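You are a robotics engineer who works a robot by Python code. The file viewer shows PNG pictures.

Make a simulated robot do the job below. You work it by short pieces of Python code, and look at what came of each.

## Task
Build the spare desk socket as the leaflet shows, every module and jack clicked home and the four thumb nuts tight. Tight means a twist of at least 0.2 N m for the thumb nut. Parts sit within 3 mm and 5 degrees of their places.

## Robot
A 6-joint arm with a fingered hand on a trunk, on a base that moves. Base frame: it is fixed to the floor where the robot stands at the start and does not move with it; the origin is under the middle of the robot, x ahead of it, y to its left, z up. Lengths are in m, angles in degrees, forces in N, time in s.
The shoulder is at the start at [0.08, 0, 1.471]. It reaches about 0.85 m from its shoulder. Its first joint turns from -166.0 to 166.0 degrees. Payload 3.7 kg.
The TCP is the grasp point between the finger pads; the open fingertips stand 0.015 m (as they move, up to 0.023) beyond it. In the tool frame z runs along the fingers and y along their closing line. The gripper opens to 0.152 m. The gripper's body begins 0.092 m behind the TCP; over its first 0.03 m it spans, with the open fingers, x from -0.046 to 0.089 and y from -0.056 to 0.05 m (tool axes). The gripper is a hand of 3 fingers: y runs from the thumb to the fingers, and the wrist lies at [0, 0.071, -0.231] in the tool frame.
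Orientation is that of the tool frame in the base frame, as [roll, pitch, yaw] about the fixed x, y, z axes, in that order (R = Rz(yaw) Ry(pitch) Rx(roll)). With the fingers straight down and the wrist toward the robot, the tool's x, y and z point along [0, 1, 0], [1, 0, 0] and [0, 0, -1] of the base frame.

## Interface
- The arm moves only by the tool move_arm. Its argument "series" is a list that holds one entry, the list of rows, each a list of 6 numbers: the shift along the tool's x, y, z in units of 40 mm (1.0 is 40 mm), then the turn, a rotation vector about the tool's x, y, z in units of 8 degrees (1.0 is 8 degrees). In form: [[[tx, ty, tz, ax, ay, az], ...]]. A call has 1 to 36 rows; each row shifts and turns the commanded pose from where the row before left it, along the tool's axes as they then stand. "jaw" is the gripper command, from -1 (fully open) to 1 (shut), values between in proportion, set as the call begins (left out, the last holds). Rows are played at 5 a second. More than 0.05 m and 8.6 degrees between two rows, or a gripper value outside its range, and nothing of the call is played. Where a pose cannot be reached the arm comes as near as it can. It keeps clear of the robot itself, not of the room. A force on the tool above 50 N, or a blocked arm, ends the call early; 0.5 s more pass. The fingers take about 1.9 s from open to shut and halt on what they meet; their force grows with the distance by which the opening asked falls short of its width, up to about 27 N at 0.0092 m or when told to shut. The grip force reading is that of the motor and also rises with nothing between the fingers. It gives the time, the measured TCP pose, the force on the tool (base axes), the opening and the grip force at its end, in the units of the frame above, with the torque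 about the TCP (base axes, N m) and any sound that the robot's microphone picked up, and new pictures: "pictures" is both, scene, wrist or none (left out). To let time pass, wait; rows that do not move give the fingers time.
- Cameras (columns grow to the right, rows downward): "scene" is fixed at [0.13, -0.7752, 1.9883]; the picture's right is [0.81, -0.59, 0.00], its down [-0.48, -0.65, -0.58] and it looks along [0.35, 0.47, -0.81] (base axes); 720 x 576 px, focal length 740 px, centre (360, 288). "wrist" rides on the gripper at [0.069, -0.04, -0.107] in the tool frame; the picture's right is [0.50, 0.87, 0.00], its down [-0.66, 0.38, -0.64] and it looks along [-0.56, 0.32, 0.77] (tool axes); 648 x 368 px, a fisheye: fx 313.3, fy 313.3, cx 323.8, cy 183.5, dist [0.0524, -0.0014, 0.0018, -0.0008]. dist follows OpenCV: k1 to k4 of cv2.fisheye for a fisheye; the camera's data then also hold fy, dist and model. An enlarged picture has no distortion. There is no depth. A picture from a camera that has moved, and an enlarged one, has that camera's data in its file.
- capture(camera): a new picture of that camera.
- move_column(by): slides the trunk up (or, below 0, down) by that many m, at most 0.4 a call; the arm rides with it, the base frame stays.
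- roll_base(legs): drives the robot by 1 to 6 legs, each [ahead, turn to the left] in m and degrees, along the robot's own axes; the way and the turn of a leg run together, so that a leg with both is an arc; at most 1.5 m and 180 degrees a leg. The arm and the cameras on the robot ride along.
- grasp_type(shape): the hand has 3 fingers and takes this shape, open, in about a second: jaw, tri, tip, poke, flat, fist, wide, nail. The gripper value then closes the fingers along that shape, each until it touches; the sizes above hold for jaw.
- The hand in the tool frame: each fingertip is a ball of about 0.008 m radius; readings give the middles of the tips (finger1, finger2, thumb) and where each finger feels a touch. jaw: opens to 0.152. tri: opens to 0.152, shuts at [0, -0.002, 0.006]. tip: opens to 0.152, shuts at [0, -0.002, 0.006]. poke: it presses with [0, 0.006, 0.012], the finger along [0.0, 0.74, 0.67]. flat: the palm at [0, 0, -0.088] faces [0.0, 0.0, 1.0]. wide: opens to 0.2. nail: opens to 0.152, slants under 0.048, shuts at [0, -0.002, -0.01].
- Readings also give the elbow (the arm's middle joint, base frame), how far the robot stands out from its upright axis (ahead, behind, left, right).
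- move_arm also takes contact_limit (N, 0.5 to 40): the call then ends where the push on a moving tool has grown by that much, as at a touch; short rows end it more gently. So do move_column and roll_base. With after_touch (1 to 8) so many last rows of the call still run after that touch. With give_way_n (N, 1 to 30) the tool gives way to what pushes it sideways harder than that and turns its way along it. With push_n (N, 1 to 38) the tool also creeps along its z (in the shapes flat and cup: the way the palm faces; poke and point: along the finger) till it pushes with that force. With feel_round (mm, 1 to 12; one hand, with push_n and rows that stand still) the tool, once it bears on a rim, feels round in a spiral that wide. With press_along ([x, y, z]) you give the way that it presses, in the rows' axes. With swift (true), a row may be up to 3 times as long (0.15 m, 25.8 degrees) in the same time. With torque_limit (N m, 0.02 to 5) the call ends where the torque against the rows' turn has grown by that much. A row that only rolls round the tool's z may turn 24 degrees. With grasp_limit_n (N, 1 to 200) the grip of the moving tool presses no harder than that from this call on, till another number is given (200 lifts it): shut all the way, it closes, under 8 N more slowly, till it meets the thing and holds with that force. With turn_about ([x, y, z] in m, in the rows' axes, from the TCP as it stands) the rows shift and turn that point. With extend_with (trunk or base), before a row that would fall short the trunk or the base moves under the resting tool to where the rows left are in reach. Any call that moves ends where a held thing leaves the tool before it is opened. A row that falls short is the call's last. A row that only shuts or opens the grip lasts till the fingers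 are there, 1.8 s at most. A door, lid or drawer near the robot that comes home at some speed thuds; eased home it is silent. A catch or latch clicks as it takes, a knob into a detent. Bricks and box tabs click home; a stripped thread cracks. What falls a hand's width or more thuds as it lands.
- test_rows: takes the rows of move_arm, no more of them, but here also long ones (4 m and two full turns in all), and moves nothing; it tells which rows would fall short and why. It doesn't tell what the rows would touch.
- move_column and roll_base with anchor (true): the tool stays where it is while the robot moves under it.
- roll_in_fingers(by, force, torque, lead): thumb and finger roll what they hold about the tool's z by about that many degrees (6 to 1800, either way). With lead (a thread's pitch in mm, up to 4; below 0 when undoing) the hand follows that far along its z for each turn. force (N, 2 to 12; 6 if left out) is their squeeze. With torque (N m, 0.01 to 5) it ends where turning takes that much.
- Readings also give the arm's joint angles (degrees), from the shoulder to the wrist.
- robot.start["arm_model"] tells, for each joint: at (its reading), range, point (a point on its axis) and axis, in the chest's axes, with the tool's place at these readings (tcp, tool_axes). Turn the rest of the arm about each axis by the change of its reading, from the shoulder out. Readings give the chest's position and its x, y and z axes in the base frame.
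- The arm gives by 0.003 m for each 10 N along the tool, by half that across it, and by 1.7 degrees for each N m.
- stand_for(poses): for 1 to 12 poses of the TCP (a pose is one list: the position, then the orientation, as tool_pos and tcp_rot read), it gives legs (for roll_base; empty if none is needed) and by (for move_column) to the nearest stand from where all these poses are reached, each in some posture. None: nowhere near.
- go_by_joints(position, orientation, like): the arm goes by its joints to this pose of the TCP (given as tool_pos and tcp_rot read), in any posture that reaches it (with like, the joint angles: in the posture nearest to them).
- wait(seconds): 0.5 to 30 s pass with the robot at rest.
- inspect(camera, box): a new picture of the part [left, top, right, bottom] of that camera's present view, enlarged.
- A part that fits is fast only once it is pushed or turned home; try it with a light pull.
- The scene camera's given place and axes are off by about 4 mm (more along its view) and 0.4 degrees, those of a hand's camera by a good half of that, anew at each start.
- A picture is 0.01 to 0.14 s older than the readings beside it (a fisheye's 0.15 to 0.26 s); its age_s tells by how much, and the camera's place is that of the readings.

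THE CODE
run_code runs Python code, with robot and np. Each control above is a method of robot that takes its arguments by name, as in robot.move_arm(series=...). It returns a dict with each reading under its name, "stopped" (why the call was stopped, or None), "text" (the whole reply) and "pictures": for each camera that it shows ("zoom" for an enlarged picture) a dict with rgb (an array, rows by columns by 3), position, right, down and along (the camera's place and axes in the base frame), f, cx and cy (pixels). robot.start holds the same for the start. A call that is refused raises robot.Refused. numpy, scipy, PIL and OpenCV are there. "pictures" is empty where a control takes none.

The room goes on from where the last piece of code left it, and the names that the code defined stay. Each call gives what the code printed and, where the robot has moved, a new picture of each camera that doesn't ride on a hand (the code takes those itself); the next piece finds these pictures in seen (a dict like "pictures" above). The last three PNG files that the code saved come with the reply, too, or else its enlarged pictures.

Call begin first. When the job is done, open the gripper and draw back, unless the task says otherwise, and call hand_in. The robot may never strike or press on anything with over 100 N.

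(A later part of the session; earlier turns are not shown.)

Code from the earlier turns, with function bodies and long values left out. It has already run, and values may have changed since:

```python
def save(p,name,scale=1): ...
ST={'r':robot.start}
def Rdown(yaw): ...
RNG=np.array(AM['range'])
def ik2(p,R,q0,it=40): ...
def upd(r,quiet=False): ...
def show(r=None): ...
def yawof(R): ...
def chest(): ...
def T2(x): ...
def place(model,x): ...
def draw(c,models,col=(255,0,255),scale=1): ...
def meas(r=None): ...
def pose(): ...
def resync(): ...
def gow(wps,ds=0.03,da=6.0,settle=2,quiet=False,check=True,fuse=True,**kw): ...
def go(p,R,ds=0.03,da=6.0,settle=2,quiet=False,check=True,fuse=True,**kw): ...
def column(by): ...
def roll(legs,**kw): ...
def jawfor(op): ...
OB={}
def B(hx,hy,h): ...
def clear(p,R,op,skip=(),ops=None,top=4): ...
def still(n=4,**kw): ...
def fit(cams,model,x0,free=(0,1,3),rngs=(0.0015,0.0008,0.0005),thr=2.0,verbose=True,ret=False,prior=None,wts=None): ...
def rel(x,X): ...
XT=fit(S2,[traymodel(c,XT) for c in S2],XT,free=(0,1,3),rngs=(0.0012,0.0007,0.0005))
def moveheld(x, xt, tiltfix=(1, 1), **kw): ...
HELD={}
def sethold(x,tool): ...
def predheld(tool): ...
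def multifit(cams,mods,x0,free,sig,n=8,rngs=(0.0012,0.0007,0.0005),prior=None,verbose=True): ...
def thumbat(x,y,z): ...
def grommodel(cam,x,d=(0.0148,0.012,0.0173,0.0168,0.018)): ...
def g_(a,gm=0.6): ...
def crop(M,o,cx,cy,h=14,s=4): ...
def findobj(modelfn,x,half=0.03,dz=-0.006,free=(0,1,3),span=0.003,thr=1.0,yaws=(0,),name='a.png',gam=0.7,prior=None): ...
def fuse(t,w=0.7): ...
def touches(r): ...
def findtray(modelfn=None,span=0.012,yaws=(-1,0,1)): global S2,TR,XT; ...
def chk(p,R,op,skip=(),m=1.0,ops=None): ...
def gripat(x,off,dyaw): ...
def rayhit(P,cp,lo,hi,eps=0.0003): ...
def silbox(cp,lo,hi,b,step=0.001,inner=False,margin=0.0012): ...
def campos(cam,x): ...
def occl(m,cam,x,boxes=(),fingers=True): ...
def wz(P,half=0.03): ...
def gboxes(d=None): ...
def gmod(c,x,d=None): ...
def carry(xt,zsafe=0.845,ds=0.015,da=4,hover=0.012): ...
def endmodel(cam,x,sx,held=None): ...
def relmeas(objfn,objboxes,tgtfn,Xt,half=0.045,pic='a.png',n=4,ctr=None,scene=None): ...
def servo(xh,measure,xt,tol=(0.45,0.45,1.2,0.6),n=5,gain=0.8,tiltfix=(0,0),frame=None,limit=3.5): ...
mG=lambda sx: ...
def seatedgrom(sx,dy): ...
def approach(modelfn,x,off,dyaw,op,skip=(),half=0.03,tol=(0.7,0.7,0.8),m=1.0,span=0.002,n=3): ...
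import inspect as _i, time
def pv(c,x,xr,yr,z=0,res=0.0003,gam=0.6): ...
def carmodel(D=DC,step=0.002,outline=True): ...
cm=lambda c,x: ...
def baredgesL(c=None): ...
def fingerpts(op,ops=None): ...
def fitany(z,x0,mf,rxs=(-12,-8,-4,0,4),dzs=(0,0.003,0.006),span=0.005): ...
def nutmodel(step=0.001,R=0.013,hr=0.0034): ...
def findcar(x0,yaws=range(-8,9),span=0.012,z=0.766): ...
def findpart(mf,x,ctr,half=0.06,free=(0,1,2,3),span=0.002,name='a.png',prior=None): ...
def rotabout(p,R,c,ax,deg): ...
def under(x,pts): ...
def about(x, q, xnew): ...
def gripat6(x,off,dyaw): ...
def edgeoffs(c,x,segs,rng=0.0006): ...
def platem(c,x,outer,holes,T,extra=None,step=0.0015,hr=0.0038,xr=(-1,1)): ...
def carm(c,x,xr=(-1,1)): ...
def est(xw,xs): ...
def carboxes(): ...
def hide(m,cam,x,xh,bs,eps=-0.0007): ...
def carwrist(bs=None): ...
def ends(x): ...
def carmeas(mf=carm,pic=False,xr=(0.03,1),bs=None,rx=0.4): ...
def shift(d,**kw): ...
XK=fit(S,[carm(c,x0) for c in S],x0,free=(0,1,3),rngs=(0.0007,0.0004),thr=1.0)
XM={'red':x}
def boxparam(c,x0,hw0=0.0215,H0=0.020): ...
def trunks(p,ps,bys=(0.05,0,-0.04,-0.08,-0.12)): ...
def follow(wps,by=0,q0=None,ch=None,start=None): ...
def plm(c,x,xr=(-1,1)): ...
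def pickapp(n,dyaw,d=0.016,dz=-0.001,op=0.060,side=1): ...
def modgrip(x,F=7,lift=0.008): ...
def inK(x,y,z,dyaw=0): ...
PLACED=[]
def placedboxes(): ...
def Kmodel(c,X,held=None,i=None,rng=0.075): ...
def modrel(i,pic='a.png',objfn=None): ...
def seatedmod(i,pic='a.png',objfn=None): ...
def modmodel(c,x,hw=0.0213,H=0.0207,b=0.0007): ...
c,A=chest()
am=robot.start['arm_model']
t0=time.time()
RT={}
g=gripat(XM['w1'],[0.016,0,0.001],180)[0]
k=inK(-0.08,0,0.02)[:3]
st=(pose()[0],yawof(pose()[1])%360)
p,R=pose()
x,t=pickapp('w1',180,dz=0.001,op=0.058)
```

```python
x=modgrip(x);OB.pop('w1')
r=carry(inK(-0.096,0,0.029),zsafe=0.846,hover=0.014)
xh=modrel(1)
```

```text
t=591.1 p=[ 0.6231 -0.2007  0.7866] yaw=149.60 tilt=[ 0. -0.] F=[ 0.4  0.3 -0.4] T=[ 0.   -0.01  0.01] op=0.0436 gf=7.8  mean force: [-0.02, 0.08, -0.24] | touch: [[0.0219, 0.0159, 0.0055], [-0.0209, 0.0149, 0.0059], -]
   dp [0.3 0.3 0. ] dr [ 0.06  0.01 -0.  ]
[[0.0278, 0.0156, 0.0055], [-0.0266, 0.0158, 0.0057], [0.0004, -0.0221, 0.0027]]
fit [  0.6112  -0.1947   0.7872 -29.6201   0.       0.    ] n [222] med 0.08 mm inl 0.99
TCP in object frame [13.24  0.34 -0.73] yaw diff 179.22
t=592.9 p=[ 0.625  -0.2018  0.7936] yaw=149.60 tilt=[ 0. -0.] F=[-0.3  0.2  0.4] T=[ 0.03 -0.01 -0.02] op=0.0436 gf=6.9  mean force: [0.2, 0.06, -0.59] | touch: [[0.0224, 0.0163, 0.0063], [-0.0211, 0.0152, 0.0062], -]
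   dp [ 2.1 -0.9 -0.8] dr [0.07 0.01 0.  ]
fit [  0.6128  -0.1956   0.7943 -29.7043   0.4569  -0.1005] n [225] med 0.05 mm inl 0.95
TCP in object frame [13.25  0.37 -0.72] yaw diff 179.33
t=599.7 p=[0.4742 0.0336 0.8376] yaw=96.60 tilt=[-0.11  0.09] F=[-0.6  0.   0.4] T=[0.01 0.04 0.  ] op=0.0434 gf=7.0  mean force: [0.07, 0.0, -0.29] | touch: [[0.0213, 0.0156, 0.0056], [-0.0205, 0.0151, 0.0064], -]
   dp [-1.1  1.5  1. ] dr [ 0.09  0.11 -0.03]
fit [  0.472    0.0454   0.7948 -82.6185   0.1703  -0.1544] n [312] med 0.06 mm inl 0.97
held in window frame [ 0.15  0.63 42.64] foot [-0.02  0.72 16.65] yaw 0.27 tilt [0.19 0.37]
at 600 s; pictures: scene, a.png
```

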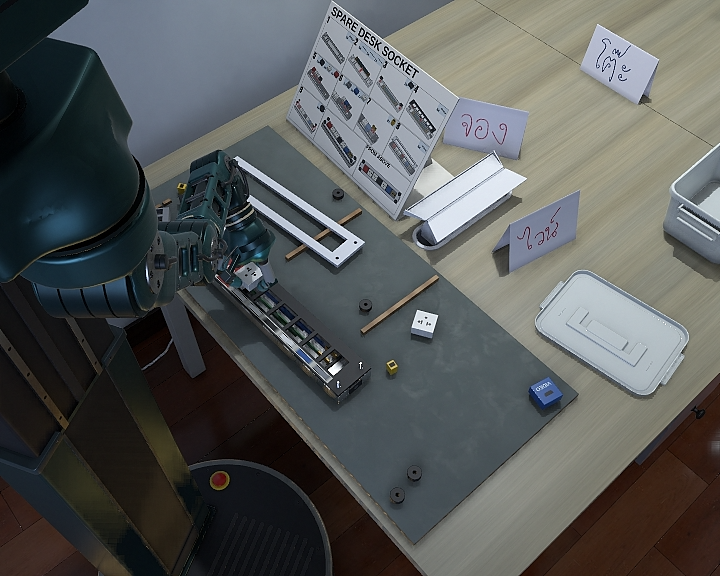

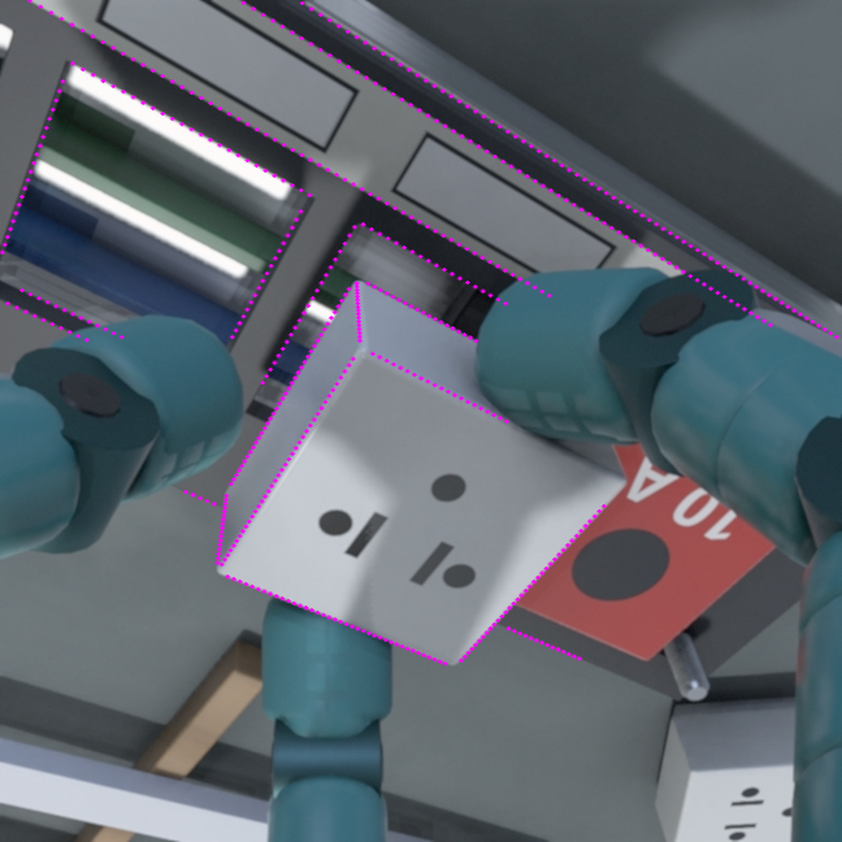

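```python
def heard(r): return [l for l in r['text'].split('\n') if 'heard' in l]
def insertmod(i,xh,objfn=None):
    mr=lambda pic='a.png':modrel(i,pic,objfn)
    xh=servo(xh,mr,inK((i-3)*0.048,0,0.029),tol=(0.6,0.6,1.5,0.6),tiltfix=(0.5,0.5),frame=XK)
    H=[]
    r=shift([0,0,-6],ds=0.001,contact_limit=3.5,quiet=False);H+=heard(r)
    xh=mr();z=rel(xh,XK)[0][2]
    if r['stopped'] and z>0.0225: print('stuck high');return xh,H
    r=shift([0,0,-(z*1000-20)-2.5],ds=0.0007,contact_limit=5,quiet=False);H+=heard(r)
    xh=mr();z=rel(xh,XK)[0][2]
    if z<0.0225:
        r=still(6,push_n=5);H+=heard(r);xh=mr()
    print('HEARD',H);return xh,H
def releasemod(i,n,objfn=None):
    p,R=pose();r=go(p+[0,0,0.001],R,settle=1,quiet=True)
    r=still(5,jaw=jawfor(0.058),quiet=True)
    r=shift([0,0,25],ds=0.005,contact_limit=3,settle=2,quiet=False);assert not r['stopped']
    PLACED.append(i);OB[n]=(inK((i-3)*0.048,0,0.020)[:4],B(0.0215,0.0215,0.02));seatedmod(i,objfn=objfn)
xh,H=insertmod(1,xh)
if H: releasemod(1,'w1')
```

```text
fit [  0.4723   0.0464   0.7948 -82.643    0.0316  -0.1539] n [288] med 0.06 mm inl 0.98
held in window frame [ 2.07  0.41 29.05] foot [2.14 0.57 3.05] yaw 0.38 tilt [ 0.37 -0.15]
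fit [  0.4725   0.0456   0.7942 -82.6447   0.078   -0.2054] n [279] med 0.04 mm inl 0.99
held in window frame [-0.8  -0.6  29.09] foot [-0.79 -0.51  3.09] yaw 0.41 tilt [ 0.19 -0.01]
fit [  0.4723   0.0479   0.7942 -82.6213  -0.0028  -0.1542] n [298] med 0.05 mm inl 0.98
held in window frame [ 1.2   0.44 28.58] foot [1.24 0.61 2.58] yaw -0.13 tilt [ 0.37 -0.09]
fit [  0.4721   0.0477   0.7946 -82.6209  -0.0548  -0.2026] n [294] med 0.05 mm inl 0.96
held in window frame [ 0.97 -0.2  28.35] foot [ 0.99 -0.    2.35] yaw -0.09 tilt [ 0.43 -0.04]
fit [  0.4717   0.0478   0.7946 -82.6237  -0.0303  -0.2094] n [290] med 0.05 mm inl 0.96
held in window frame [ 1.17 -0.16 29.08] foot [1.21 0.03 3.08] yaw -0.07 tilt [ 0.41 -0.1 ]
servo err [ 1.17 -0.16  0.08 -0.07]
t=618.4 p=[0.475  0.0344 0.8184] yaw=96.00 tilt=[-0.17 -0.32] F=[-0.9 -1.6  2.2] T=[ 0.06 -0.02  0.03] op=0.0434 gf=6.8  mean force: [0.0, -0.94, 1.9] | touch: [[0.0221, 0.0157, 0.0059], [-0.0207, 0.0158, 0.0054], -]
   dp [ 1.7 -1.8  0.1] dr [-0.18  0.03  0.09]
fit [  0.4727   0.0446   0.7953 -82.6309   0.0079  -0.1511] n [297] med 0.04 mm inl 0.97
held in window frame [-2.51  0.3  24.08] foot [-3.52  0.65 -1.9 ] yaw -0.44 tilt [0.76 2.23]
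t=621.8 p=[0.4748 0.0356 0.8155] yaw=96.20 tilt=[-0.09 -0.11] F=[-0.2 -2.1  2.8] T=[0.06 0.02 0.03] op=0.0440 gf=7.2 STOP:stopped in row 7: the force on the tool changed by as much as was asked; the commanded pose now lies on the row's line, as far along as the tool got touch: [[0.021, 0.0159, 0.0064], [-0.0215, 0.0155, 0.0059], -] | stopped in row 7: the force on the tool changed by as much as was asked; the commanded pose now lies on the row's line, as far along as the tool got
   (resync) dp [ 1.5 -0.6  3.7]
fit [  0.4723   0.0447   0.7948 -82.5635  -0.0973  -0.1565] n [300] med 0.03 mm inl 0.98
held in window frame [-2.97  0.37 22.4 ] foot [-4.65  0.71 -3.54] yaw 0.41 tilt [0.8  3.69]
t=624.7 p=[0.4748 0.0356 0.8151] yaw=96.20 tilt=[ 0.01 -0.1 ] F=[-0.5 -2.2  6.8] T=[0.1  0.03 0.05] op=0.0440 gf=7.5  mean force: [-0.41, -1.12, 4.57] | touch: [[0.0223, 0.0156, 0.006], [-0.0215, 0.0151, 0.0064], -]
   (resync) dp [ 0.   0.  -0.4]
fit [  0.4724   0.0447   0.7945 -82.5539  -0.0886  -0.1583] n [301] med 0.04 mm inl 0.99
held in window frame [-2.87  0.33 22.57] foot [-5.1   0.64 -3.34] yaw -0.66 tilt [0.63 4.93]
HEARD []
at 625 s; pictures: scene, a.png
```

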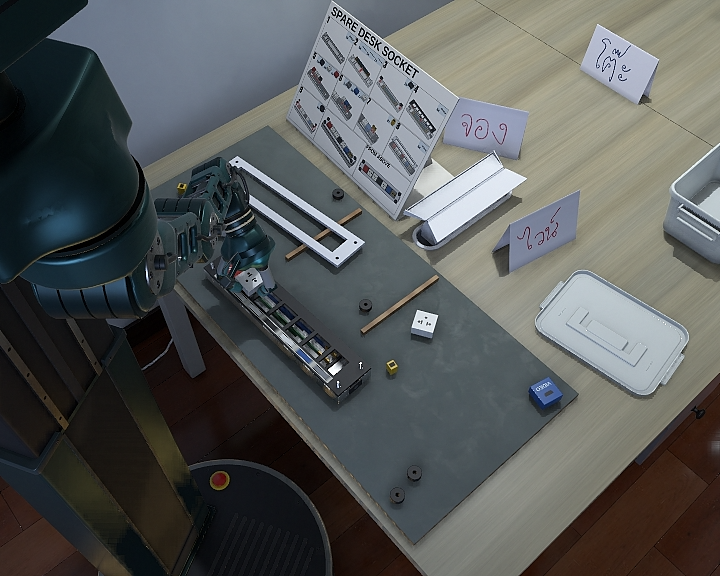

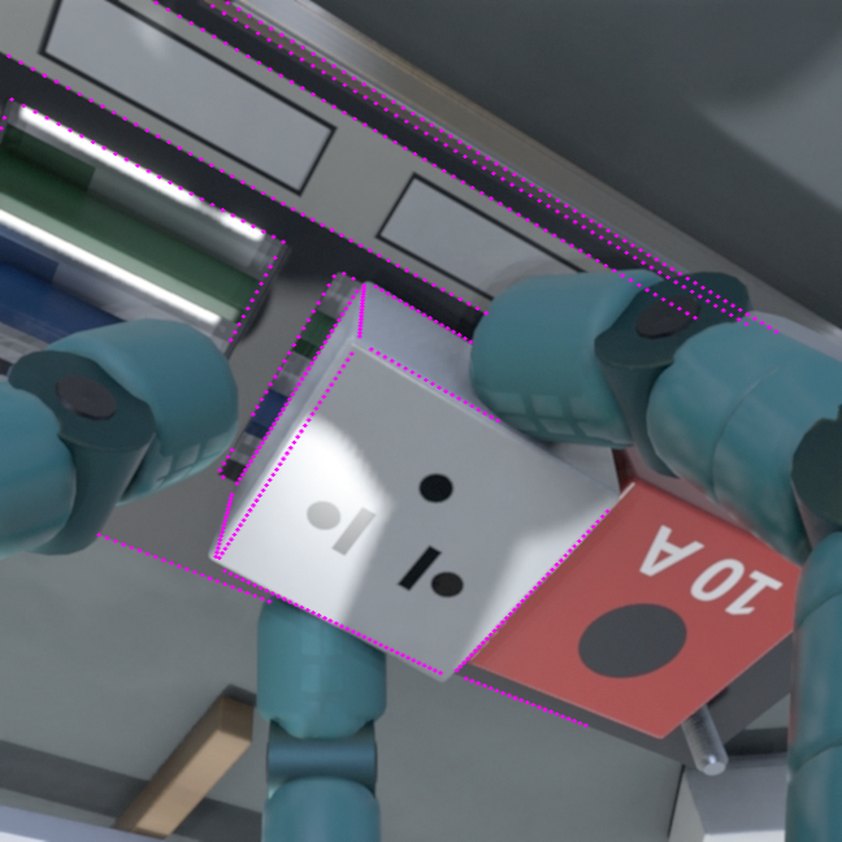

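```python
r=shift([1.5,0,11],ds=0.002,quiet=False)
def refit_held(objfn=modmodel,sig=(0.7,0.7,0.5,1,1,3),n=12,half=0.04,pic='b.png'):
    xh=predheld(meas());c=wz(xh[:3]+[0,0,-0.01],half);xh=predheld(c['tool'])
    x=multifit([c],[objfn(c,xh)],xh,(0,1,2,3,4,5),sig,n=n,rngs=(0.0012,0.0007,0.0005))
    x=fit([c],objfn(c,x),x,free=(0,1,2,3,4,5),rngs=(0.0005,),thr=1.0);sethold(x,c['tool'])
    if pic: save(draw(dict(c,rgb=g_(c['rgb'],0.8)),place(objfn(c,x),x)),pic)
    return x
x=refit_held();xh=modrel(1)
```

```text
t=628.6 p=[0.4747 0.0324 0.8248] yaw=96.10 tilt=[-0.06 -0.41] F=[ 0.8 -0.1 -0.3] T=[-0.02 -0.04  0.  ] op=0.0440 gf=7.1  mean force: [0.05, -0.08, -0.43] | touch: [[0.0225, 0.0161, 0.0057], [-0.021, 0.0148, 0.0066], -]
   dp [-0.3 -1.7 -1.3] dr [-0.31  0.07 -0.1 ]
fit [  0.4726   0.044    0.8262 -82.7894  -1.7566   5.2417] n [221] med 0.06 mm inl 1.00
fit [  0.4726   0.044    0.8262 -82.7891  -1.7608   5.2447] n [224] med 0.06 mm inl 1.00
fit [  0.4718   0.0441   0.7946 -82.5689   0.0064  -0.1522] n [316] med 0.05 mm inl 0.96
held in window frame [ 0.27  0.86 31.81] foot [-2.22 -0.07  5.94] yaw -0.20 tilt [-2.08  5.48]
at 631 s; pictures: scene, b.png, a.png
```

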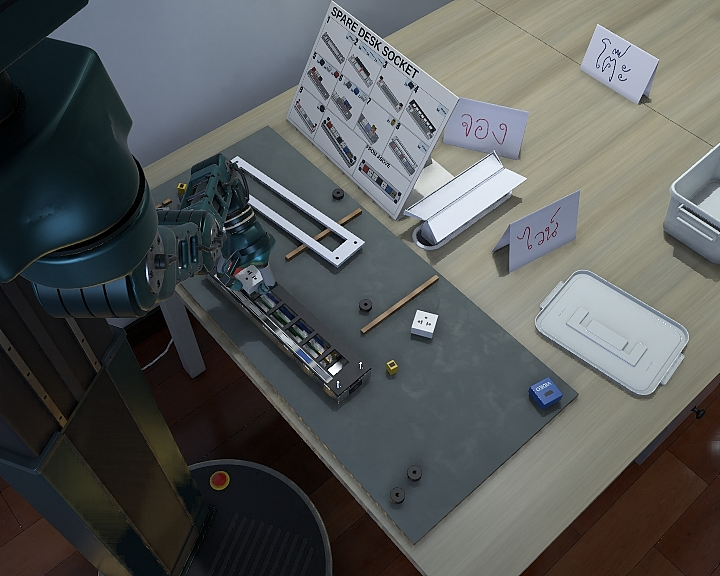

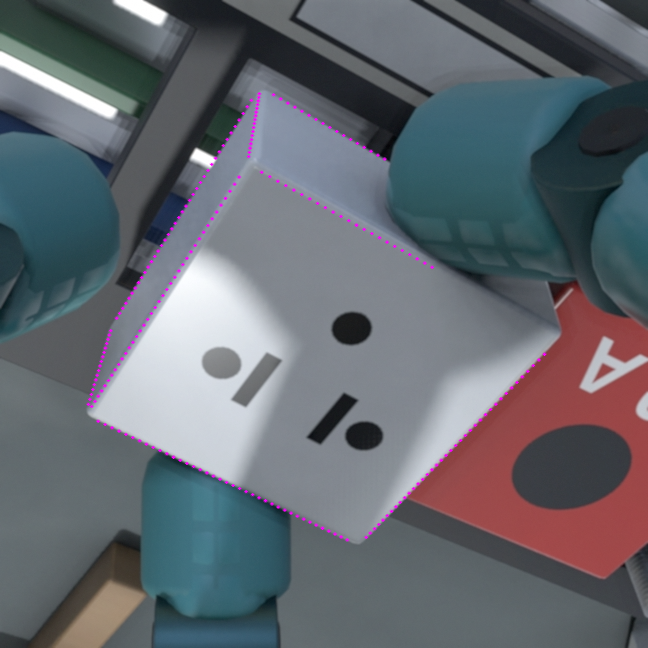

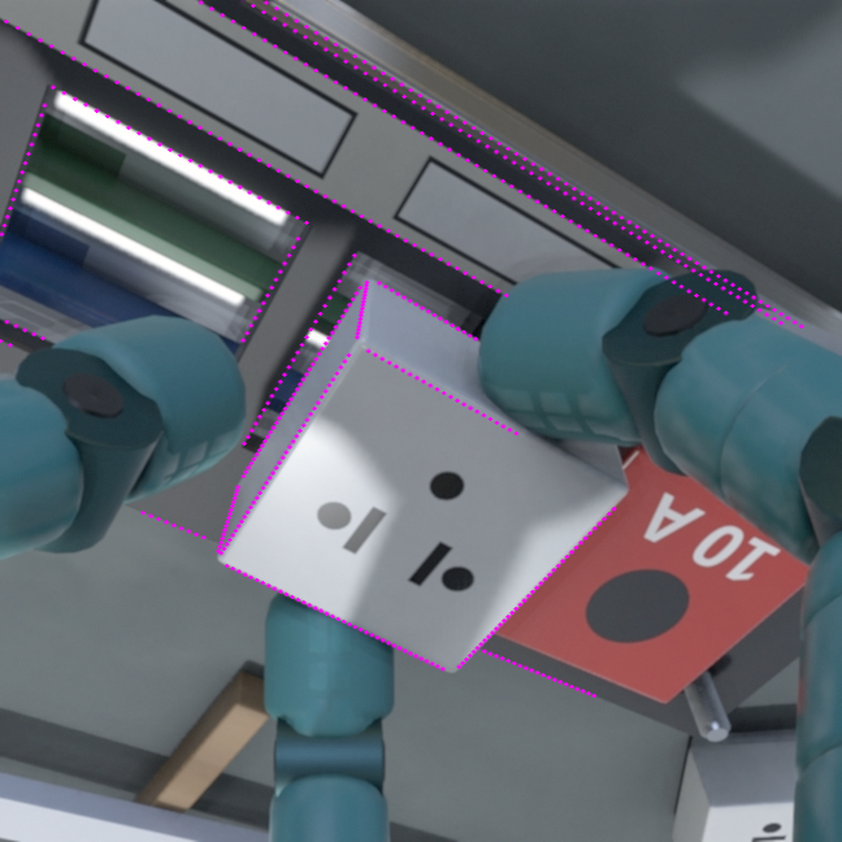

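```python
def servo2(xh,measure,xt,tol=(0.6,0.6,1.5,0.6),n=5,gain=0.8,tiltfix=(0,0),frame=None,limit=3.5,up=0.005):
    fr=T2(XT if frame is None else frame)[1];xt=np.array(xt,float)
    for i in range(n+1):
        e=np.r_[fr.T@(xh[:3]-xt[:3])*1000,(xh[3]-xt[3]+180)%360-180]
        if (i>0 and (np.abs(e)<np.array(tol)).all()) or i==n: print('servo err',np.round(e,2));break
        g_n=gain if np.abs(e[:3]).max()<2 else 1.0
        x2=xt.copy();x2[:3]=xh[:3]+g_n*(xt[:3]-xh[:3]);x2[3]=xh[3]-(e[3]*g_n if abs(e[3])>tol[3]*0.5 else 0);x2[2]+=up
        moveheld(xh,x2,tiltfix=tiltfix if i==0 else (0,0),contact_limit=limit,ds=0.003,quiet=True,settle=0)
        if ST['r']['stopped']: print('contact!');show();xh=measure();break
        r=shift([0,0,-up*1000],ds=0.001,contact_limit=limit,settle=2)
        if r['stopped']: print('contact!');show();xh=measure();break
        xh=measure()
    return xh,bool((np.abs(e)<np.array(tol)*1.6).all())
xh,ok=servo2(xh,lambda:modrel(1),inK(-0.096,0,0.0285),tiltfix=(1,1),frame=XK)
```

```text
fit [  0.4726   0.044    0.7944 -82.5493   0.021   -0.1117] n [289] med 0.05 mm inl 0.98
held in window frame [ 1.31 -1.18 29.28] foot [ 1.23 -1.1   3.28] yaw -0.28 tilt [0.18 0.19]
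Traceback (most recent call last):
  File "code155", line 10, in servo2
    r=shift([0,0,-up*1000],ds=0.001,contact_limit=limit,settle=2)
  File "code133", line 3, in shift
    return go(p+T2(XT)[1]@(np.array(d)/1000.),R,fuse=False,**kw)
  File "code25", line 21, in go
    return gow([(p,R)],ds,da,settle,quiet,check,fuse,**kw)
  File "code25", line 13, in gow
    if not t.startswith('every') or len(rows)>36: raise RuntimeError('reach %.1f %s %s'%(e,np.round(q),t))
                                                  ^^^^^^^^^^^^^^^^^^^^^^^^^^^^^^^^^^^^^^^^^^^^^^^^^^^^^^^^
RuntimeError: reach 10.2 [-112.   46.    0.   14.  -29.  -95.  -32.] would fall short: row 3 (row 3: the arm is stretched; short by 0.004 m and 0.0 degrees; the last pose is in reach with the trunk moved by -0.05 m; with extend_with the robot looks for a place from which the rows are in reach)
fingertips at the last pose, as now bent (base frame): [[0.446, 0.046, 0.814], [0.5, 0.051, 0.816], [0.477, 0.012, 0.821]]
at 639 s; pictures: scene, a.png
```

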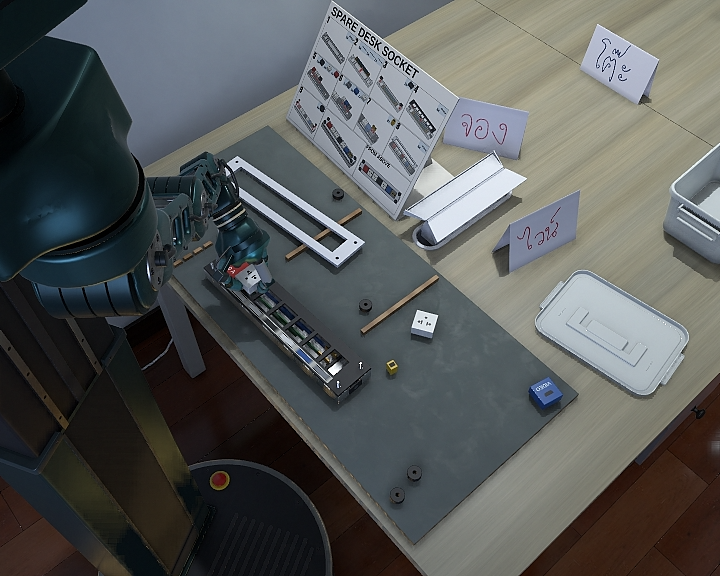

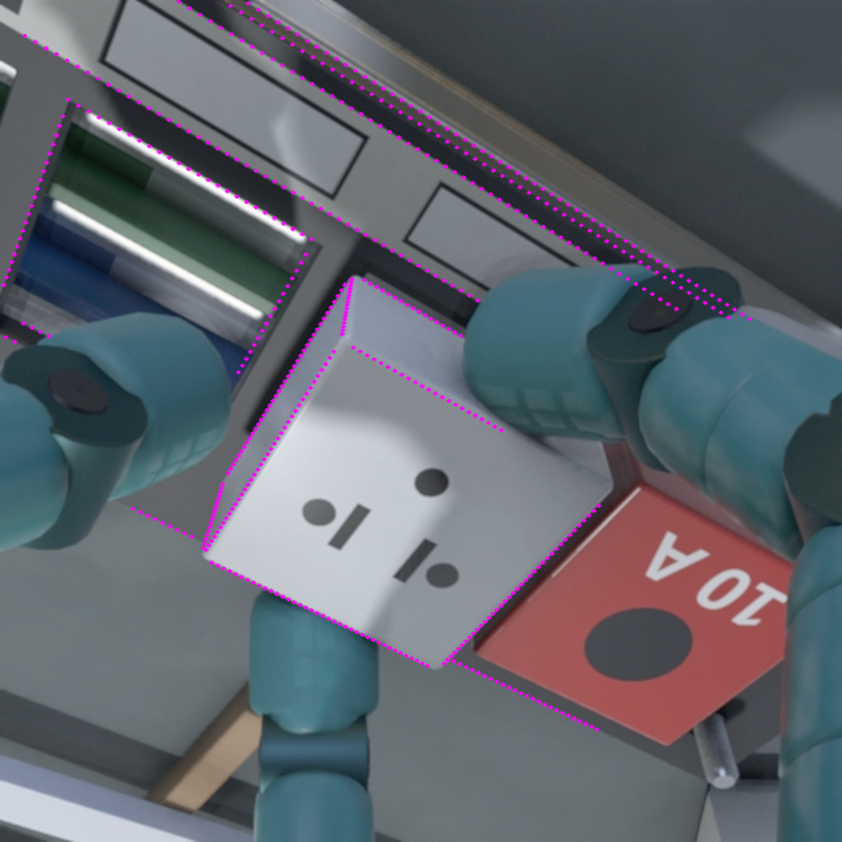

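```python
print(ST['r']['joint angles'])
r=shift([0,0,38],ds=0.006,quiet=False);print(r['joint angles'])
r=upd(robot.move_column(by=-0.025));resync();print(r['joint angles'])
xh=modrel(1)
xh,ok=servo2(xh,lambda:modrel(1),inK(-0.096,0,0.0285),tiltfix=(1,1),frame=XK);print(ST['r']['joint angles'])
```

```text
[-111.8, 44.1, 0.0, 18.3, -28.9, -98.4, -33.8]
t=642.8 p=[0.4737 0.0329 0.8653] yaw=95.82 tilt=[ 2.3  -5.68] F=[ 0.1  0.  -0.8] T=[-0.01  0.03  0.03] op=0.0440 gf=7.3  mean force: [-0.04, -0.05, -0.48] | touch: [[0.0226, 0.0159, 0.0059], [-0.0214, 0.0154, 0.0052], -]
   dp [-1.2 -2.6 -0.9] dr [-0.39  0.43 -0.31]
[-111.8, 36.5, 0.0, 42.9, -31.4, -113.5, -42.9]
t=643.8 p=[0.474  0.0341 0.8412] yaw=95.82 tilt=[ 2.3  -5.68] F=[0.3 0.  0.2] T=[ 0.01 -0.03  0.  ] op=0.0440 gf=7.3  touch: [[0.0224, 0.0153, 0.0063], [-0.0207, 0.0148, 0.0053], -]
[-111.8, 36.3, 0.0, 43.3, -31.5, -113.8, -43.1]
fit [  0.4716   0.0454   0.7949 -82.6339   0.2045  -0.0819] n [393] med 0.07 mm inl 0.91
held in window frame [-0.18  0.74 46.43] foot [-0.23  0.51 20.43] yaw -0.25 tilt [-0.52  0.12]
fit [  0.4717   0.045    0.795  -82.6085  -0.0629  -0.1614] n [304] med 0.05 mm inl 0.94
held in window frame [-0.61  0.55 27.11] foot [-0.59  0.81  1.11] yaw -0.28 tilt [ 0.58 -0.04]
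fit [  0.4718   0.0451   0.7948 -82.5573  -0.0523  -0.1827] n [309] med 0.06 mm inl 0.92
held in window frame [ 0.31 -0.3  28.75] foot [ 0.38 -0.03  2.75] yaw -0.23 tilt [ 0.6  -0.14]
servo err [ 0.31 -0.3   0.25 -0.23]
[-112.1, 37.5, 0.0, 37.1, -30.7, -109.2, -39.7]
at 653 s; pictures: scene, a.png
```

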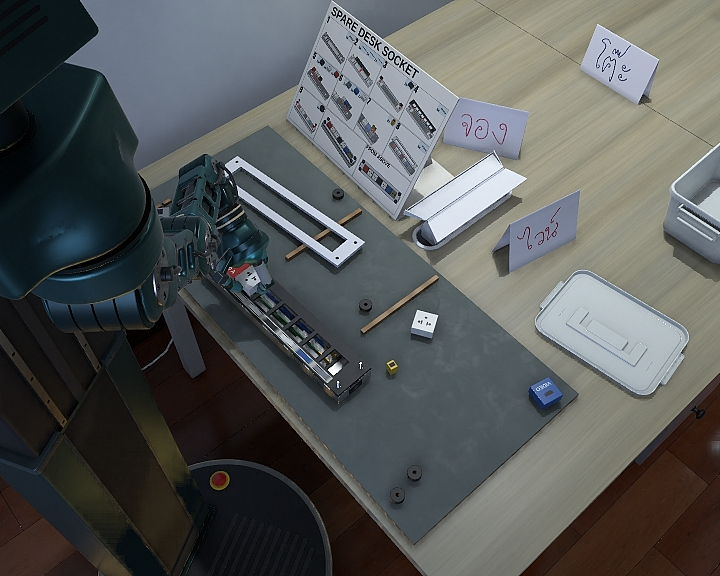

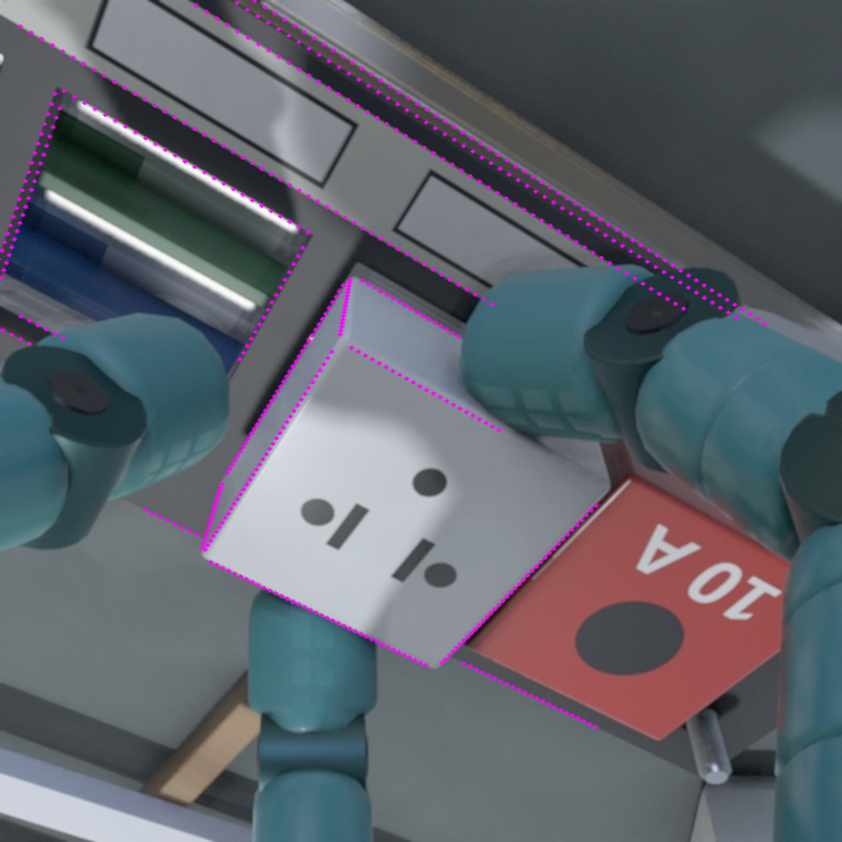

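```python
def pushin(mr,X,seat=0.020,step=4,F=5):
    H=[]
    for k in range(4):
        xh=mr();e=rel(xh,X)[0]*1000;z=e[2]-seat*1000
        if z<0.8 and H: break
        if np.abs(e[:2]).max()>1.5 or np.abs(xh[4:]).max()>3: print('off centre');return xh,[]
        last=z<step+1.0
        r=shift([-0.4*e[0],-0.4*e[1],-(z+3) if last else -step],ds=0.0007 if last else 0.001,contact_limit=F if last else 3,quiet=False);H+=heard(r)
        if r['stopped'] and not last: print('stopped high');return mr(),[]
        if last: xh=mr();break
    if rel(xh,X)[0][2]<seat+0.002:
        r=still(6,push_n=5);H+=heard(r);xh=mr()
    print('HEARD',H);return xh,H
xh,H=pushin(lambda:modrel(1),inK(-0.096,0,0))
if H: releasemod(1,'w1')
```

```text
fit [  0.4719   0.0452   0.7948 -82.5782  -0.037   -0.1821] n [310] med 0.05 mm inl 0.93
held in window frame [ 0.52 -0.55 28.74] foot [ 0.58 -0.31  2.75] yaw -0.24 tilt [ 0.53 -0.13]
t=658.1 p=[0.4732 0.0338 0.8188] yaw=95.83 tilt=[ 3.21 -5.68] F=[-0.1 -0.5  0.2] T=[-0.01  0.    0.01] op=0.0440 gf=6.8  mean force: [-0.03, 0.06, -0.37] | touch: [[0.0219, 0.0159, 0.0064], [-0.0211, 0.0139, 0.006], -]
   dp [ 0.1  0.3 -1.6] dr [ 0.05 -0.38  0.1 ]
fit [  0.4711   0.0458   0.7947 -82.6199  -0.0762  -0.1731] n [299] med 0.05 mm inl 0.93
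held in window frame [ 0.65 -0.49 24.68] foot [ 0.66 -0.31 -1.32] yaw -0.25 tilt [ 0.4  -0.02]
t=662.3 p=[0.4744 0.0333 0.8152] yaw=95.85 tilt=[ 3.09 -5.49] F=[-1.  -0.6  2.3] T=[-0.03  0.08 -0.01] op=0.0440 gf=7.1 STOP:stopped in row 11: the force on the tool changed by as much as was asked; the commanded pose now lies on the row's line, as far along as the tool got touch: [[0.0225, 0.0165, 0.0061], [-0.0215, 0.0163, 0.0057], -] | heard: snap | stopped in row 11: the force on the tool changed by as much as was asked; the commanded pose now lies on the row's line, as far along as the tool got
   (resync) dp [ 1.1 -0.5  2.5]
fit [  0.4722   0.0471   0.7951 -82.6066   0.0112  -0.1104] n [265] med 0.04 mm inl 0.95
held in window frame [ 1.78 -0.15 20.17] foot [ 1.5   0.03 -5.83] yaw 0.31 tilt [0.41 0.63]
t=665.1 p=[0.4745 0.0333 0.8147] yaw=95.86 tilt=[ 2.9  -5.61] F=[-3.2 -0.9  4.8] T=[0.09 0.09 0.05] op=0.0441 gf=6.7  mean force: [-1.93, -1.07, 4.31] | touch: [[0.0217, 0.0163, 0.0052], [-0.0218, 0.0154, 0.0054], -]
   (resync) dp [ 0.1  0.  -0.5]
fit [  0.4723   0.0463   0.795  -82.5555  -0.0629  -0.0353] n [268] med 0.05 mm inl 0.94
held in window frame [ 0.85  0.01 19.96] foot [ 0.56  0.26 -6.04] yaw 0.33 tilt [0.54 0.62]
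HEARD ['heard: snap']
t=670.9 p=[0.4752 0.0327 0.838 ] yaw=95.75 tilt=[ 2.99 -5.61] F=[ 0.2  0.7 -0.1] T=[-0.01  0.02  0.01] op=0.0583 gf=0.0  mean force: [0.1, -0.2, 0.16]
   dp [ 0.7 -0.6 -2.7] dr [ 0.01 -0.1  -0.1 ]
fit [  0.4725   0.0455   0.7959 -82.6603  -0.0834  -0.1665] n [374] med 0.04 mm inl 0.97
seated [ 0.22  0.31 19.57] -0.71
at 671 s; pictures: scene, a.png
```

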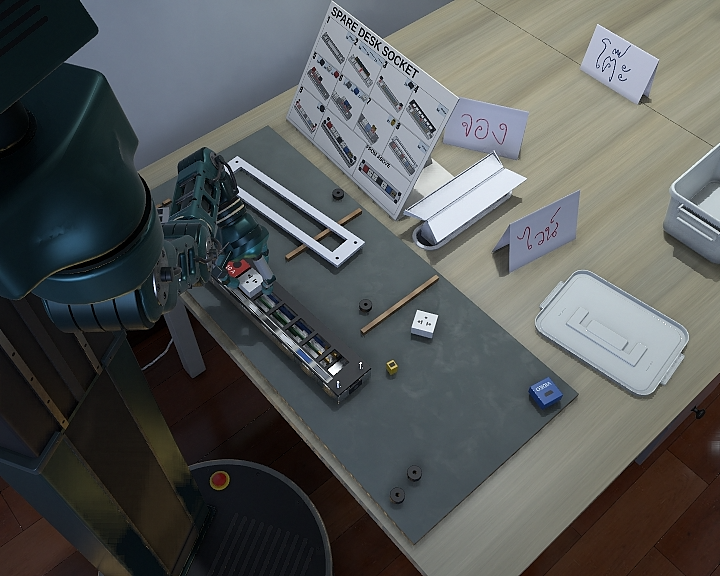

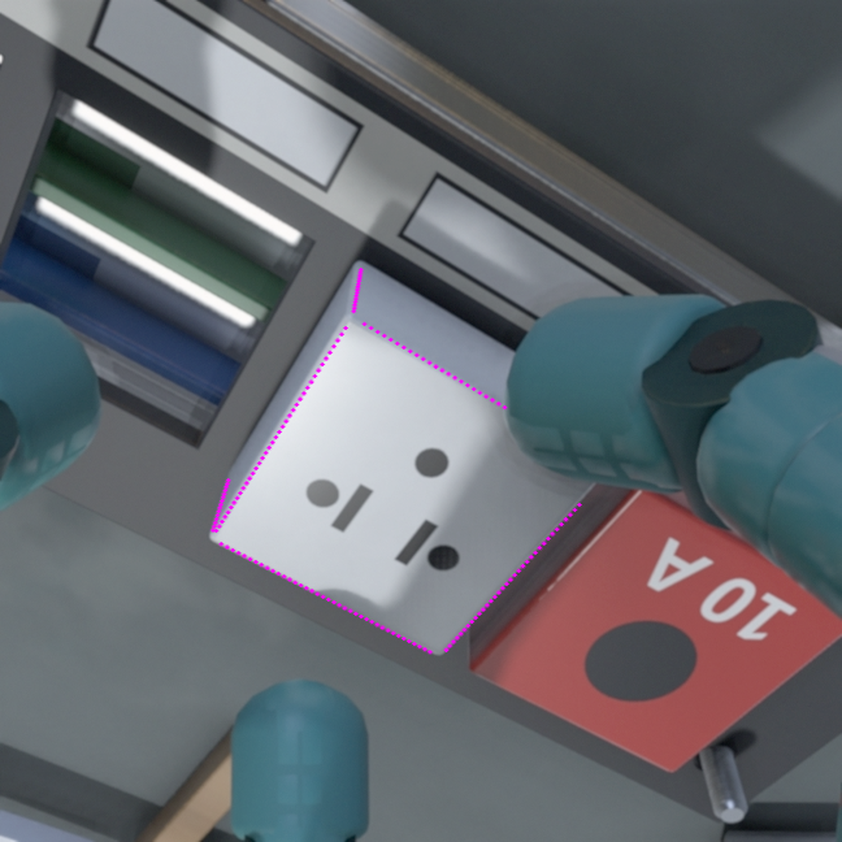

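```python
p,R=pose();r=gow([(p+[0,0,0.012],Rdown(110)),(np.array([0.55,-0.15,0.90]),Rdown(140))],ds=0.02,da=4,quiet=True)
r=roll([[0,56]])
c,A=chest();sh=c+A@[0.08,0,0];print('shoulder',sh)
g=gripat(XM['w2'],[0.016,0,0],180)[0];k=inK(-0.032,0,0.02)[:3]
p,R=pose();st=(p,yawof(R)%360);print(st)
for by in (0.0,0.02,0.04):
    print(by,follow([(np.array([0.63,-0.18,0.85]),100),(np.array([0.635,-0.2,0.84+by]),-54)],by,start=st))
```

```text
t=677.5 p=[0.3222 0.1609 0.8974] yaw=-164.20 tilt=[0.33 0.3 ] F=[-0.6 -0.5  0.1] T=[-0.02 -0.01  0.01] op=0.0583 gf=0.1  
[0.144, -0.2016, 0.2] [0.1441, -0.2076, 1.3986] [0.268, 0.268, 0.426, 0.304]
shoulder [ 0.2241 -0.2071  1.3986]
(array([0.3222, 0.1609, 0.8974]), np.float64(195.79860371674974))
0.0 [(0.0, [-13, 18, 78, -40, -97, -91]), (50.3, [7, 29, 59, 31, -114, 54])]
0.02 [(0.0, [-13, 19, 73, -40, -94, -88]), (36.5, [7, 29, 59, 31, -114, 54])]
0.04 [(0.0, [-13, 19, 68, -40, -90, -85]), (24.8, [7, 29, 59, 31, -114, 54])]
at 678 s; pictures: scene
```

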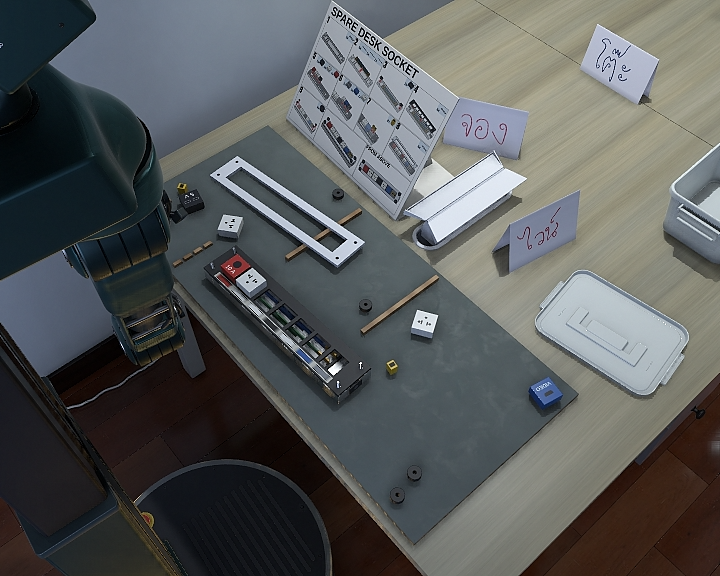

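```python
def shoulder():
    c,A=chest();return c+A@[0.08,0,0]
def polar(r,az,z):
    s=shoulder();return np.array([s[0]+r*np.cos(np.radians(az)),s[1]+r*np.sin(np.radians(az)),z])
for z_ in (0.84,0.85):
  for rr in (0.43,0.44,0.45,0.46,0.47):
    P=polar(rr,0,z_);f=follow([(P+[0,0,0.01],100),(P,50),(P,0),(P,-54)],0,start=st);print(z_,rr,[a[0] for a in f],f[2][1])
for by in (0,-0.02,-0.04,-0.06):
    q0=[7,35,0,45,31,-110,50]
    print(by,follow([(g+[0,0,0.06],-54),(g,-54)],by,q0=q0,start=(g+[0,0,0.05],-54)))
```

```text
0.84 0.43 [0.0, 0.0, 1.8, 1.8] [0, 43, 33, 0, -115, 0]
0.84 0.44 [0.0, 0.0, 0.1, 0.1] [0, 50, 16, 0, -107, 0]
0.84 0.45 [0.0, 0.0, 20.9, 20.4] [0, 53, 14, 0, -103, 0]
0.84 0.46 [0.0, 0.1, 41.8, 41.3] [0, 54, 14, 0, -101, 0]
0.84 0.47 [0.0, 16.5, 62.4, 61.9] [0, 56, 14, 0, -99, 0]
0.85 0.43 [0.0, 0.0, 23.8, 23.6] [0, 41, 38, 0, -115, 0]
0.85 0.44 [0.0, 0.0, 0.0, 0.0] [0, 46, 29, 0, -114, 0]
0.85 0.45 [0.0, 0.0, 7.7, 7.1] [0, 53, 14, 0, -105, 0]
0.85 0.46 [0.0, 0.1, 28.7, 28.2] [0, 54, 14, 0, -103, 0]
0.85 0.47 [0.0, 2.7, 49.6, 49.0] [0, 56, 14, 0, -101, 0]
0 [(0.1, [7, 47, 25, 29, -100, 45]), (84.2, [7, 51, 14, 29, -82, 37])]
-0.02 [(0.0, [7, 43, 38, 30, -108, 50]), (52.3, [7, 51, 14, 28, -86, 39])]
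-0.04 [(0.0, [7, 41, 46, 31, -113, 53]), (21.5, [7, 51, 14, 28, -91, 41])]
-0.06 [(13.3, [7, 41, 52, 32, -115, 56]), (0.0, [7, 47, 25, 29, -100, 45])]
at 678 s; pictures: none, as the robot has not moved
```

```python
g=gripat(XM['blue'],[0.016,0,0],-60)[0]
r=gow([(np.array([0.52,-0.02,0.96]),Rdown(165)),(np.array([0.68,-0.33,1.01]),Rdown(118))],ds=0.03,da=5,quiet=True)
p,R=pose();st=(p+[0,0,-0.15],yawof(R)%360)
print(follow([(np.r_[g[:2],0.85],112.5),(g,112.5),(np.r_[g[:2],0.85],112.5),(np.array([0.615,-0.065,0.85]),183),(np.array([0.615,-0.065,0.786]),183)],-0.15,start=st))
column(-0.15)
x,t=pickapp('blue',-60)
```

```text
[(0.1, [21, 51, 51, -29, -75, -132]), (0.1, [21, 52, 35, -33, -61, -123]), (0.0, [21, 51, 51, -29, -75, -132]), (0.0, [-23, 17, 115, -13, -94, -165]), (0.0, [-23, 12, 107, -13, -81, -162])]
t=685.0 p=[ 0.6789 -0.3295  0.8622] yaw=118.00 tilt=[ 0.09 -0.18] F=[-0.2 -0.7  0.1] T=[ 0.01 -0.01 -0.02] op=0.0583 gf=0.1  
fit [  0.7828  -0.4674   0.7846 173.4466   0.       0.    ] n [208] med 0.10 mm inl 0.88
TCP in object frame [14.39 -3.01 28.11] yaw diff 299.28
clear [(191.3, 'w2', 'f2'), (192.1, 'nut3', 'f1'), (213.4, 'jack1', 'f1')]
fit [  0.7823  -0.4658   0.7846 173.481    0.       0.    ] n [215] med 0.17 mm inl 0.76
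TCP in object frame [15.96 -0.55 17.  ] yaw diff 299.74
t=690.8 p=[ 0.7657 -0.4639  0.7831] yaw=113.80 tilt=[-0.14 -0.17] F=[-0.4 -0.6  0.1] T=[-0.02 -0.02  0.01] op=0.0592 gf=0.1  mean force: [-0.08, 0.12, 0.15]
   dp [-1.1 -1.5 -0.5] dr [-0.17  0.14  0.32]
fit [  0.7816  -0.4667   0.7846 173.6258   0.       0.    ] n [235] med 0.14 mm inl 0.76
TCP in object frame [16.5  -1.06 -1.15] yaw diff 300.18
grip err [ 0.73  0.54 -0.15]
at 691 s; pictures: scene, a.png
```

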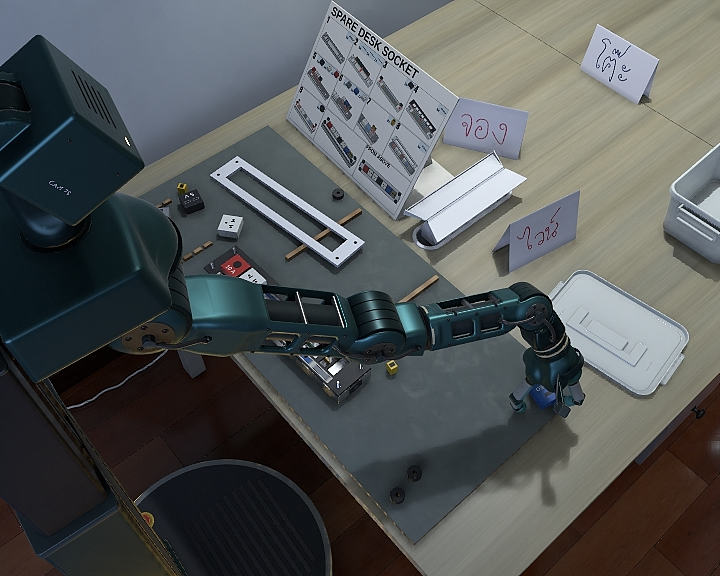

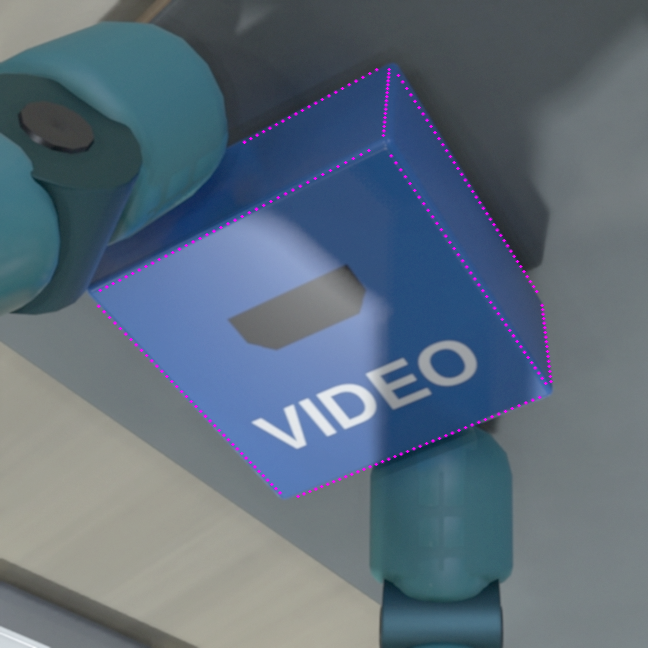

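```python
x=modgrip(x);OB.pop('blue')
def setdown(n,xt,objfn=modmodel,op=0.060,zsafe=0.846,hover=0.006):
    xt=np.r_[xt,0,0][:6];p,R=pose();xh=predheld((p,R));Rt=Rdown(yawof(R)+((xt[3]-xh[3]+180)%360-180));pt=xt[:3]-Rt@HELD['p']
    chk(pt,Rt,op,m=3)
    r=carry(xt,zsafe=zsafe,hover=hover);assert not r['stopped']
    r=shift([0,0,-hover*1000-3],ds=0.001,contact_limit=2,quiet=False,settle=2)
    r=still(5,jaw=jawfor(op),quiet=True)
    x,t=findobj(objfn,np.r_[predheld(meas())[:4],0,0],half=0.04,dz=-0.01,span=0.003,free=(0,1,2,3))
    r=shift([0,0,30],ds=0.006,contact_limit=3,settle=1,quiet=False);assert not r['stopped']
    return x
XM['blue']=setdown('blue',[0.594,-0.037,0.7857,245]);OB['blue']=(XM['blue'][:4].copy(),B(0.0215,0.0215,0.026))
```

```text
t=692.8 p=[ 0.7656 -0.4639  0.7829] yaw=113.80 tilt=[-0.14 -0.17] F=[-0.2  0.4  1. ] T=[-0.01  0.    0.01] op=0.0466 gf=6.4  mean force: [0.15, 0.09, -0.13] | touch: [-, [-0.0235, 0.0115, 0.0055], [-0.0026, -0.0266, 0.0062]]
   dp [ 0.2 -0.1 -0.6] dr [ 0.01  0.02 -0.01]
[[0.0183, 0.0111, 0.0024], [-0.0269, 0.0162, 0.0051], [0.0, -0.032, 0.0055]]
fit [  0.7796  -0.4661   0.7867 172.2458   0.       0.    ] n [210] med 0.05 mm inl 0.92
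TCP in object frame [14.44 -0.4  -3.41] yaw diff 301.56
t=694.3 p=[ 0.7653 -0.4622  0.7921] yaw=113.80 tilt=[-0.23 -0.21] F=[0.6 0.9 0. ] T=[0.02 0.01 0.07] op=0.0466 gf=6.8  mean force: [-0.05, 0.03, -0.75] | touch: [-, [-0.0241, 0.0113, 0.0046], [-0.0022, -0.0271, 0.0056]]
   dp [-0.   1.6  0.8] dr [-0.03  0.1  -0.  ]
fit [  0.7804  -0.4647   0.7943 171.8717   0.0282   1.4013] n [222] med 0.05 mm inl 0.96
TCP in object frame [14.27 -0.18 -2.82] yaw diff 301.91
clear [(25.6, 'tray', 'f1'), (27.3, 'plate', 'th'), (45.9, 'nut1', 'f1')]
t=705.4 p=[ 0.589  -0.0486  0.7913] yaw=-173.00 tilt=[0. 0.] F=[-0.6  1.2 -0.7] T=[ 0.   -0.03  0.03] op=0.0463 gf=7.2  mean force: [0.0, -0.03, -0.62] | touch: [-, [-0.0244, 0.011, 0.0061], [-0.0038, -0.0274, 0.0052]]
   dp [1.2 1.2 2.8] dr [ 0.   -0.    0.09]
t=707.8 p=[ 0.589  -0.0491  0.7831] yaw=-172.90 tilt=[0.09 0.11] F=[-0.2 -0.3  0.7] T=[ 0.04 -0.03  0.04] op=0.0462 gf=7.4 STOP:stopped in row 9: the force on the tool changed by as much as was asked; the commanded pose now lies on the row's line, as far along as the tool got touch: [-, [-0.0238, 0.0108, 0.0066], [-0.0033, -0.0265, 0.0059]] | stopped in row 9: the force on the tool changed by as much as was asked; the commanded pose now lies on the row's line, as far along as the tool got
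   (resync) dp [ 0.5 -0.   1.9]
fit [   0.5957   -0.0352    0.786  -114.7174    0.        0.    ] n [235] med 0.04 mm inl 0.94
TCP in object frame [15.25 -0.23 -3.59] yaw diff 301.65
t=711.4 p=[ 0.5884 -0.0474  0.8125] yaw=-173.00 tilt=[0.09 0.11] F=[ 0.2 -0.1  0. ] T=[-0.03 -0.01  0.  ] op=0.0600 gf=0.1  
   dp [-0.6  1.7 -0.6] dr [-0.  -0.  -0.1]
at 711 s; pictures: scene, a.png
```

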